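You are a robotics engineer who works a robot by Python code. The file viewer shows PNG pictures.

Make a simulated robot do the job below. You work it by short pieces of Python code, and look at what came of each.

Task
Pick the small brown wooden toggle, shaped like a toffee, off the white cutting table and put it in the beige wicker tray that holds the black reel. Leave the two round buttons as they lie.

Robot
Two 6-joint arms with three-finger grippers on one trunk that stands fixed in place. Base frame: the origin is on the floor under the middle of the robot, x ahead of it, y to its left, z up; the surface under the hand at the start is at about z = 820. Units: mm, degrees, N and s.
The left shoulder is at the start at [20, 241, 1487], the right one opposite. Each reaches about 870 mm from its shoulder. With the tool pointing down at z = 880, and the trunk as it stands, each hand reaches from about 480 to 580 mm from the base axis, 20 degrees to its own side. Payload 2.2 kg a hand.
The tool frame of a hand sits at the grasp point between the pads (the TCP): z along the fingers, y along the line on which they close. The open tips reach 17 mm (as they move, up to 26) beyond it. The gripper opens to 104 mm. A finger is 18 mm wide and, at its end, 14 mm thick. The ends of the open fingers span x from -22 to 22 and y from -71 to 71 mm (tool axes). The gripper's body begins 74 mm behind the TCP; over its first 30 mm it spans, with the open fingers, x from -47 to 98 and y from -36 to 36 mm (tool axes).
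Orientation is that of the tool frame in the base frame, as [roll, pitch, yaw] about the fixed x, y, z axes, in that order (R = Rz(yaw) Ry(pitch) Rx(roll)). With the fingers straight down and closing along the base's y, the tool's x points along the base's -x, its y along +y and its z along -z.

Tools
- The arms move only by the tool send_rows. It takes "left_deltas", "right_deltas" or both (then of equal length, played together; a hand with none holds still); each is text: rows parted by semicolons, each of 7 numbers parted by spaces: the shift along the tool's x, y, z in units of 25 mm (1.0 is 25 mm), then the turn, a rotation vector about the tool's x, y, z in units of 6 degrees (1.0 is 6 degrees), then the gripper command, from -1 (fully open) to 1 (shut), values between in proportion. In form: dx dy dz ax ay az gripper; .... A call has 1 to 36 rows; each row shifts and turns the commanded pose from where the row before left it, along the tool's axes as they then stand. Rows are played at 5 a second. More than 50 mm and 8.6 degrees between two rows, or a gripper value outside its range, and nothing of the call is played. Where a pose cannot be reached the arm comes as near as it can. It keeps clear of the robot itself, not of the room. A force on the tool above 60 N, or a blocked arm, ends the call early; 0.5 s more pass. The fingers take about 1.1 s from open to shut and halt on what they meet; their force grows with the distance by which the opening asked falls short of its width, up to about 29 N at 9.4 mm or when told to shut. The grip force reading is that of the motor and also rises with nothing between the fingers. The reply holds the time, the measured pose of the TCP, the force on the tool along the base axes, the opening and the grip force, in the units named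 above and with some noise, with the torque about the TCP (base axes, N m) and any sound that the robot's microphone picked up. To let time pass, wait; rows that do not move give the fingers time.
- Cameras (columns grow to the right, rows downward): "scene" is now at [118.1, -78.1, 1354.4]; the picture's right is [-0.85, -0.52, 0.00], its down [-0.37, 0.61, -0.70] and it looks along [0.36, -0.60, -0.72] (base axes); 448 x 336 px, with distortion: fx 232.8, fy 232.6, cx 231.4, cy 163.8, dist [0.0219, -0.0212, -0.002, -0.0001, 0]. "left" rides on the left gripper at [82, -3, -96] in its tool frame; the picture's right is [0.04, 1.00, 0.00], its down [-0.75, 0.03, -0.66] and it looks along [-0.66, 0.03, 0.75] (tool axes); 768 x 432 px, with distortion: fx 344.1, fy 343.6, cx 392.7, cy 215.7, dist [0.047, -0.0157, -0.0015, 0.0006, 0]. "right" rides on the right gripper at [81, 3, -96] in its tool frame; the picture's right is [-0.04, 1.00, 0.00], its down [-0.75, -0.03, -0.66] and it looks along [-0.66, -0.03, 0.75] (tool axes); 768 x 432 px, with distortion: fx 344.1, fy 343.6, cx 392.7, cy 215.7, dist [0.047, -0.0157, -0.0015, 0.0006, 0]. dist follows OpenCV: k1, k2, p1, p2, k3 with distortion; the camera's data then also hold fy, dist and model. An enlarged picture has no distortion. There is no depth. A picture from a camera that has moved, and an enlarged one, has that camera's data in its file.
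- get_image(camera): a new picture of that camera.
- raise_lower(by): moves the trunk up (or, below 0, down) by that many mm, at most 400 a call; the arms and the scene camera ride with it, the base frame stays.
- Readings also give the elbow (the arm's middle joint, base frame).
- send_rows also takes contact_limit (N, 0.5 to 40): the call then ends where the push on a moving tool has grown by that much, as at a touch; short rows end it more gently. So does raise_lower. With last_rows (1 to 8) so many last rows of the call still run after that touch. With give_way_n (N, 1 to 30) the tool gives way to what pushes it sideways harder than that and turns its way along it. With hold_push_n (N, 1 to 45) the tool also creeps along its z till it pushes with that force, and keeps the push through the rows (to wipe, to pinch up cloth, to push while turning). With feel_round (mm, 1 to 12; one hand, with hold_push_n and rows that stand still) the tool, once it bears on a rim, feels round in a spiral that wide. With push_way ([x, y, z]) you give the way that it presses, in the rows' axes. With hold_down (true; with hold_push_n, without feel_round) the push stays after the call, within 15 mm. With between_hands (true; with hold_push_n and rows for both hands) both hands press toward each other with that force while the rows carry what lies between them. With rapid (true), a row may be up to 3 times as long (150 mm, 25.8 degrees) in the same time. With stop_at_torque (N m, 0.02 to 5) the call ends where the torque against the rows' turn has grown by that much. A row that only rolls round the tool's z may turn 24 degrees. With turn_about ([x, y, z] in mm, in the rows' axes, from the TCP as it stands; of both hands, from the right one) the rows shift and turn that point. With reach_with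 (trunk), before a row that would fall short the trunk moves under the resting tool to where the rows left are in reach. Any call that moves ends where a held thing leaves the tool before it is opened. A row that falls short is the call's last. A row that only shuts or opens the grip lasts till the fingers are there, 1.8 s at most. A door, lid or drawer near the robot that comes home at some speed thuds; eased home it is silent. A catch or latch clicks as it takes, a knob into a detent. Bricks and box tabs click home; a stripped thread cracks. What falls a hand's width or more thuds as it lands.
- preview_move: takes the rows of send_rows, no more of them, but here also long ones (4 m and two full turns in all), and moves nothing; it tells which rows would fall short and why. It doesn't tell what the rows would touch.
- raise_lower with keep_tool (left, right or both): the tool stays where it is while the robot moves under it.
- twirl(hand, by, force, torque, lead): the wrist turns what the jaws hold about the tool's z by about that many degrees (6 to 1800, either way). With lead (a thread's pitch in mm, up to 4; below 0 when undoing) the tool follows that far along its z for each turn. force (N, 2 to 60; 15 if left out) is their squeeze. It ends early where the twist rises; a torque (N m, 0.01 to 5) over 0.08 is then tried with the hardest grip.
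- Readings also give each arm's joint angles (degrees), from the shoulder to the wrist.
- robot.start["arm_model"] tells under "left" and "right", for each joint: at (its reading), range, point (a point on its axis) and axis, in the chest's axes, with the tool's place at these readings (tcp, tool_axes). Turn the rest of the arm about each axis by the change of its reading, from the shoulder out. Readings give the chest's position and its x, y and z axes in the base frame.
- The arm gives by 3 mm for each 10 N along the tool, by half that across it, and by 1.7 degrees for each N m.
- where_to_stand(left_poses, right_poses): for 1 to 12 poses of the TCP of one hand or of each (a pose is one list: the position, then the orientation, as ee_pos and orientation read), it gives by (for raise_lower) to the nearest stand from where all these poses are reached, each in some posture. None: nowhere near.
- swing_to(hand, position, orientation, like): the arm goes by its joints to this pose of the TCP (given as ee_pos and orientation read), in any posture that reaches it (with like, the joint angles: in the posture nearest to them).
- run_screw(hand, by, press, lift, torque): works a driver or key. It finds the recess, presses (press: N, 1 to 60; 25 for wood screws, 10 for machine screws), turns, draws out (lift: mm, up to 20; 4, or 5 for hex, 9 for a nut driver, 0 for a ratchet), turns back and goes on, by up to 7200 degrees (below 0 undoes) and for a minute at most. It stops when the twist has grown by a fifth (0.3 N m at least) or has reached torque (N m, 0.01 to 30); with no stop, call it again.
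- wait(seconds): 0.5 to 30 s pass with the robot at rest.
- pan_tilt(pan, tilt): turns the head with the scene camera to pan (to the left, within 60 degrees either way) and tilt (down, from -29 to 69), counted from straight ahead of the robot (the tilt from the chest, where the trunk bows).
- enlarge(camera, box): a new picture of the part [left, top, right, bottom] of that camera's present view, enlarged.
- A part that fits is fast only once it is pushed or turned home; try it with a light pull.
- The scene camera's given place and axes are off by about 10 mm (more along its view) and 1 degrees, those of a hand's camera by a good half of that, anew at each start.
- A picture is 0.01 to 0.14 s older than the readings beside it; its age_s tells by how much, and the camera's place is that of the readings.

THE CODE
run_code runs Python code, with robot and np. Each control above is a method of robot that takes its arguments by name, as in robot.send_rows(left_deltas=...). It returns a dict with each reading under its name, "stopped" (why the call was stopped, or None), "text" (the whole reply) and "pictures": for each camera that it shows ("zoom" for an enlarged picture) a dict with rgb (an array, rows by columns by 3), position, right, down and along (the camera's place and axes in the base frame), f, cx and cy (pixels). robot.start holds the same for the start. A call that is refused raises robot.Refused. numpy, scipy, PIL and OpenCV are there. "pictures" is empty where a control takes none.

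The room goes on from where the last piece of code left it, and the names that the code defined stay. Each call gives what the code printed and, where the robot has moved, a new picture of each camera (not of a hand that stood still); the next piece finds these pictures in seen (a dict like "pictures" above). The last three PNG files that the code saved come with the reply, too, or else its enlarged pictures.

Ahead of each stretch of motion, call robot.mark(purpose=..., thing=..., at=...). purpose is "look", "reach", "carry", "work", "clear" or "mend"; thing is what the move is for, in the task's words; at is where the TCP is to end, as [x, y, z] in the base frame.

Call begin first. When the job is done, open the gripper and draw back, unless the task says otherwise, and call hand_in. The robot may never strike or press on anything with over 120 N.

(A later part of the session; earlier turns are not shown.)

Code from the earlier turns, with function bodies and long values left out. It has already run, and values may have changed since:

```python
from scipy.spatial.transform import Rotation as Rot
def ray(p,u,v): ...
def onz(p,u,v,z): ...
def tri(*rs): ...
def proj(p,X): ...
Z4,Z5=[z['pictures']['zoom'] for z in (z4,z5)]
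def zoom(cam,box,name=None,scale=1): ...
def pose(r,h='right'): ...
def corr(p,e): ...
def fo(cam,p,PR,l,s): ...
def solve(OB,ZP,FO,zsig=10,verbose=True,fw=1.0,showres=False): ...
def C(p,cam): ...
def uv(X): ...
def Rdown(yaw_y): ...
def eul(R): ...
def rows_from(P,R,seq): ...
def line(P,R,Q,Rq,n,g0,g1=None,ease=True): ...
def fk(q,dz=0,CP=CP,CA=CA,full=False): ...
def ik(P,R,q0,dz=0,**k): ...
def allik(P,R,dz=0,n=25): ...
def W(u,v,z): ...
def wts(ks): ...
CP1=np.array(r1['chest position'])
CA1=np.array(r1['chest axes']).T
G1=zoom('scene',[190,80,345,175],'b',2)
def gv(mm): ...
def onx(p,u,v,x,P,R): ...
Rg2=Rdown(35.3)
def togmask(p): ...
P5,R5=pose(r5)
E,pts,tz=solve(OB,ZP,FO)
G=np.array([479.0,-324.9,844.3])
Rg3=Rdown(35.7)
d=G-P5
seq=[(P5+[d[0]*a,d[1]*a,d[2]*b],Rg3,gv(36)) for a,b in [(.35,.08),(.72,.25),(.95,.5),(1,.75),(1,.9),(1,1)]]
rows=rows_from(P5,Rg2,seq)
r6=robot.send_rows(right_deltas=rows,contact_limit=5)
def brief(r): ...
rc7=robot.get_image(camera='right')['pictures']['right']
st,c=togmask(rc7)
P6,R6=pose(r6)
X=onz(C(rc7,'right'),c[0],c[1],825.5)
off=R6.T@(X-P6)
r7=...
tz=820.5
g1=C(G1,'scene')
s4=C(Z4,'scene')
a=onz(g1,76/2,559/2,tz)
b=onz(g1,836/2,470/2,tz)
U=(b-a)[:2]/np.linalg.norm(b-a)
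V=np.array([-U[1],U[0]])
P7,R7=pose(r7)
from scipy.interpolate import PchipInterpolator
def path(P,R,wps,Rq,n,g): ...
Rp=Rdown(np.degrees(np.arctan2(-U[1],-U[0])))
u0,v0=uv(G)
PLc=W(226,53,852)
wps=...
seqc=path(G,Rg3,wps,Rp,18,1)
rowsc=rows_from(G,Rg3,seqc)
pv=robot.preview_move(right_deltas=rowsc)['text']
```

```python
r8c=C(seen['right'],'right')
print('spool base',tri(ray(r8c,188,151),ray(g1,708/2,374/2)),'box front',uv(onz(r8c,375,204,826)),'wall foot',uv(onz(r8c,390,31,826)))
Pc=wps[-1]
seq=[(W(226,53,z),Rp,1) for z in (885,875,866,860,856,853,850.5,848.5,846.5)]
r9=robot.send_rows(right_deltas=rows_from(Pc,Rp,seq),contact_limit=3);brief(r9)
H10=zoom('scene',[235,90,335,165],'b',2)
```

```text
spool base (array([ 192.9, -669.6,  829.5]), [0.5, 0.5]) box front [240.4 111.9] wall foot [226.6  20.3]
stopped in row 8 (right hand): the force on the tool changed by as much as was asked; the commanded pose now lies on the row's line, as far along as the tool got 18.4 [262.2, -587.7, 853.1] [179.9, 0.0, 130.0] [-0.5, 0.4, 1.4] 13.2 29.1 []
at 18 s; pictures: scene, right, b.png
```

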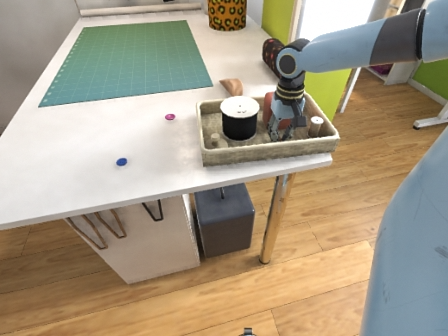

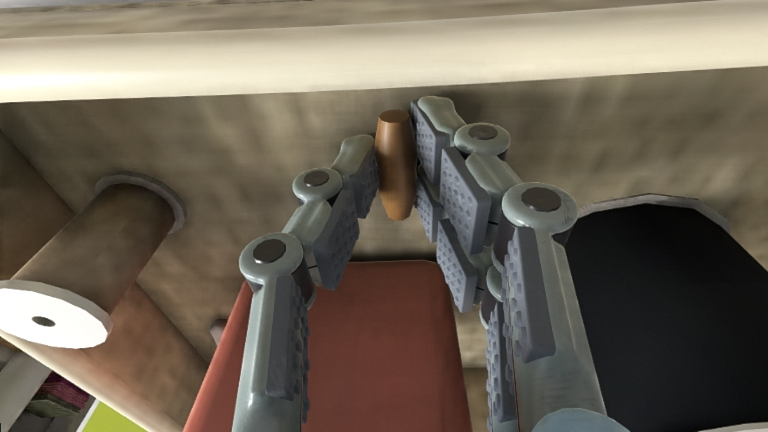

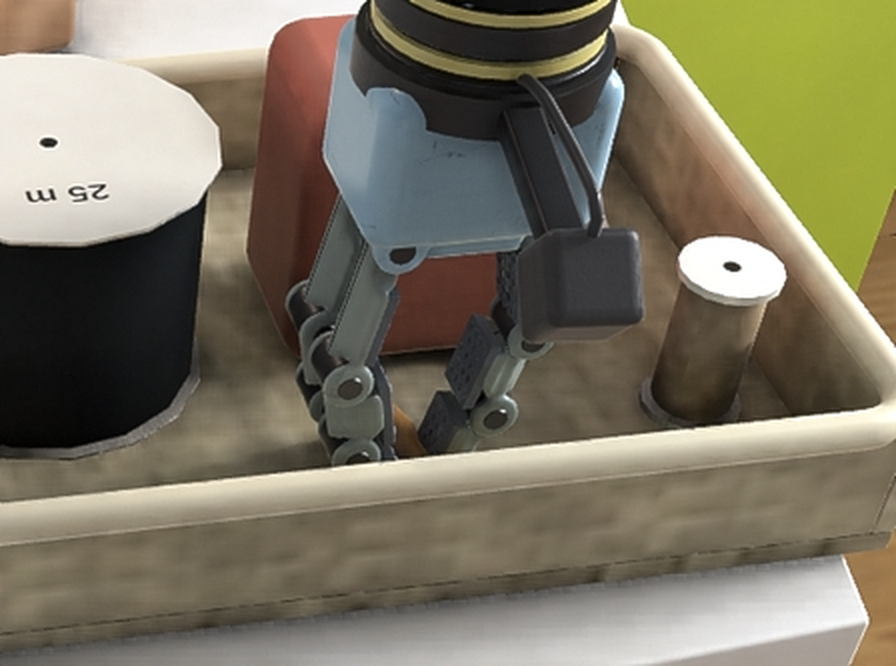

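```python
P9=W(226,53,853)
END=W(200,10,985)
robot.mark(purpose='clear',thing='small brown wooden toggle',at=END.tolist())
seq=[(P9,Rp,gv(34))]+path(P9,Rp,[W(226,53,885),W(225,52,915),W(216,38,950),END],Rp,8,gv(34))
seq=[(p,R,(g if p[2]<950 else -1)) for p,R,g in seq]
q=np.array(r9['right_joint angles'])
for p,R,g in seq:
    q,e=ik(p,R,q,0,CP=CP1,CA=CA1);print(uv(p),round(p[2]),round(g,2),q,round(e,1))
rows=rows_from(P9,Rp,seq)
pv=robot.preview_move(right_deltas=rows)['text'];print(pv)
if 'every row' in pv:
    r10=robot.send_rows(right_deltas=rows);brief(r10)
    H11=zoom('scene',[100,60,345,200],'b',2)
    T11=zoom('right',[200,0,620,236],'a')
```

```text
[226.  53.] 853 0.35 [-16.4  52.4   0.   77.7  56.1 -66.2  39.3] 0.0
[226.  53.] 864 0.35 [-17.8  54.4   0.   79.8  57.6 -66.2  40.9] 0.0
[226.  53.] 881 0.35 [-20.3  57.9   0.   83.   60.3 -65.9  43.4] 0.0
[225.6  52.6] 903 0.35 [-23.8  63.    0.   86.8  64.3 -64.6  46.8] 0.0
[223.3  49.5] 926 0.35 [-28.9  69.9   0.   91.2  69.3 -61.4  51.2] 0.0
[216.7  39.1] 948 0.35 [-37.8  80.6   0.   96.6  75.6 -53.4  58.1] 0.0
[210.1  28.1] 965 -1 [-44.7  90.    0.   99.9  80.5 -46.7  63.7] 7.7
[204.1  17.3] 978 -1 [-43.1  90.    0.  102.4  78.9 -49.5  66.6] 15.7
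[200.  10.] 985 -1 [-42.2  90.    0.  104.2  77.7 -51.1  68.6] 19.9
right hand would fall short: row 7, 8, 9 (row 7: the arm can't take that pose from this posture; short by 17.0 mm and 0.0 degrees; the last pose is in reach with the trunk moved by 50.0 mm; with reach_with the robot looks for a place from which the rows are in reach)
at 18 s; pictures: scene
```

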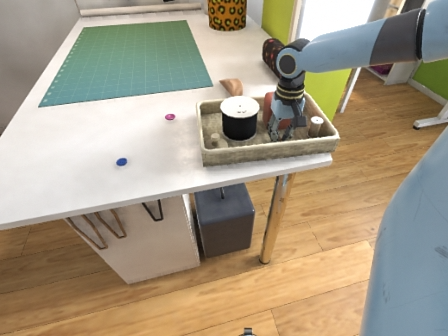

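```python
END=W(135,15,995)
robot.mark(purpose='clear',thing='small brown wooden toggle',at=END.tolist())
seq=[(P9,Rp,gv(34))]+path(P9,Rp,[W(226,53,885),W(222,52.5,918),W(198,48,950),W(165,33,976),END],Rp,9,gv(34))
seq=[(p,R,(g if p[2]<950 else -1)) for p,R,g in seq]
q=np.array(r9['right_joint angles'])
for p,R,g in seq:
    q,e=ik(p,R,q,0,CP=CP1,CA=CA1);print(uv(p),round(p[2]),round(g,2),q,round(e,1))
rows=rows_from(P9,Rp,seq)
pv=robot.preview_move(right_deltas=rows)['text'];print(pv)
if 'every row' in pv:
    r10=robot.send_rows(right_deltas=rows);brief(r10)
    H11=zoom('scene',[100,60,345,200],'b',2)
    T11=zoom('right',[60,0,480,236],'a')
```

```text
[226.  53.] 853 0.35 [-16.4  52.4   0.   77.7  56.1 -66.2  39.3] 0.0
[226.  53.] 865 0.35 [-18.   54.5   0.   79.9  57.8 -66.2  41. ] 0.0
[226.  53.] 883 0.35 [-20.6  58.4   0.   83.4  60.7 -65.8  43.8] 0.0
[224.   52.8] 908 0.35 [-24.2  63.8   0.   87.5  64.9 -64.5  47.5] 0.0
[215.1  51.6] 932 0.35 [-27.   69.2   0.   91.6  68.4 -63.4  51.7] 0.0
[195.8  47.3] 952 -1 [-26.7  71.7   0.   95.6  69.1 -65.   55.9] 0.0
[175.9  38.6] 968 -1 [-25.4  72.5   0.   99.5  68.4 -67.6  59.8] 0.0
[157.9  29.1] 981 -1 [-23.3  71.7   0.  102.9  67.  -71.1  62.9] 0.0
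[143.8  20.7] 990 -1 [-21.1  70.2   0.  105.4  65.4 -74.6  65. ] 0.0
[135.  15.] 995 -1 [-19.6  68.9   0.  106.9  64.3 -77.   66.1] 0.0
every row is in reach
None 21.3 [307.1, -501.6, 993.5] [-179.8, 0.2, 129.9] [0.3, 0.3, 0.6] 104.1 0.0 []
at 21 s; pictures: scene, right, b.png, a.png
```

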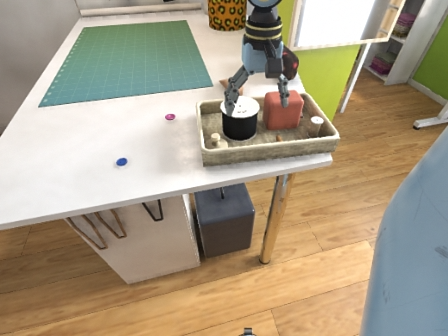

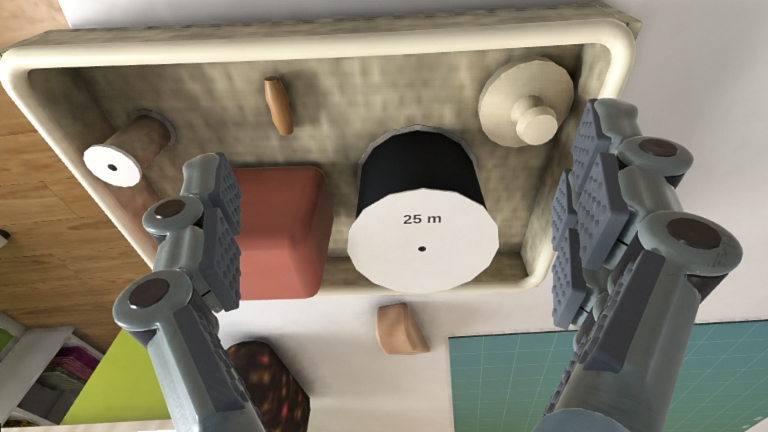

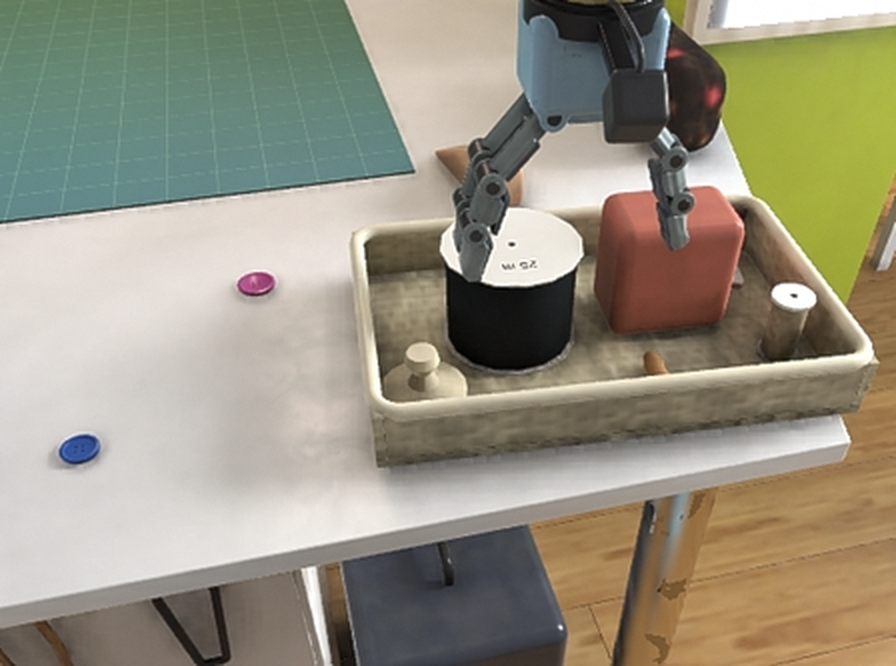

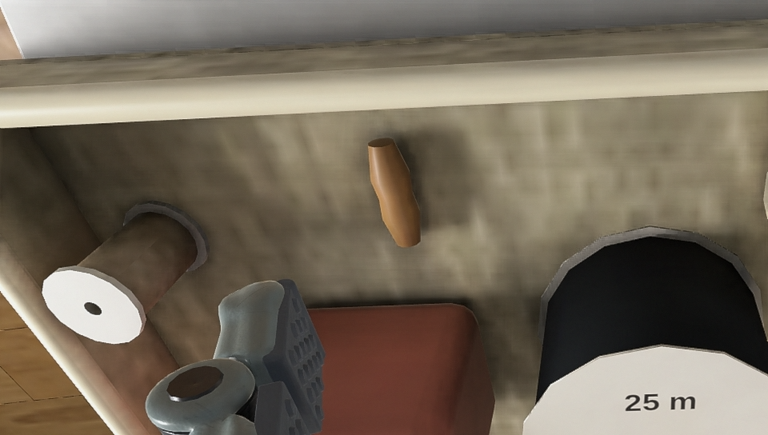

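Request:
hand_in()

```text
Handed in.
```

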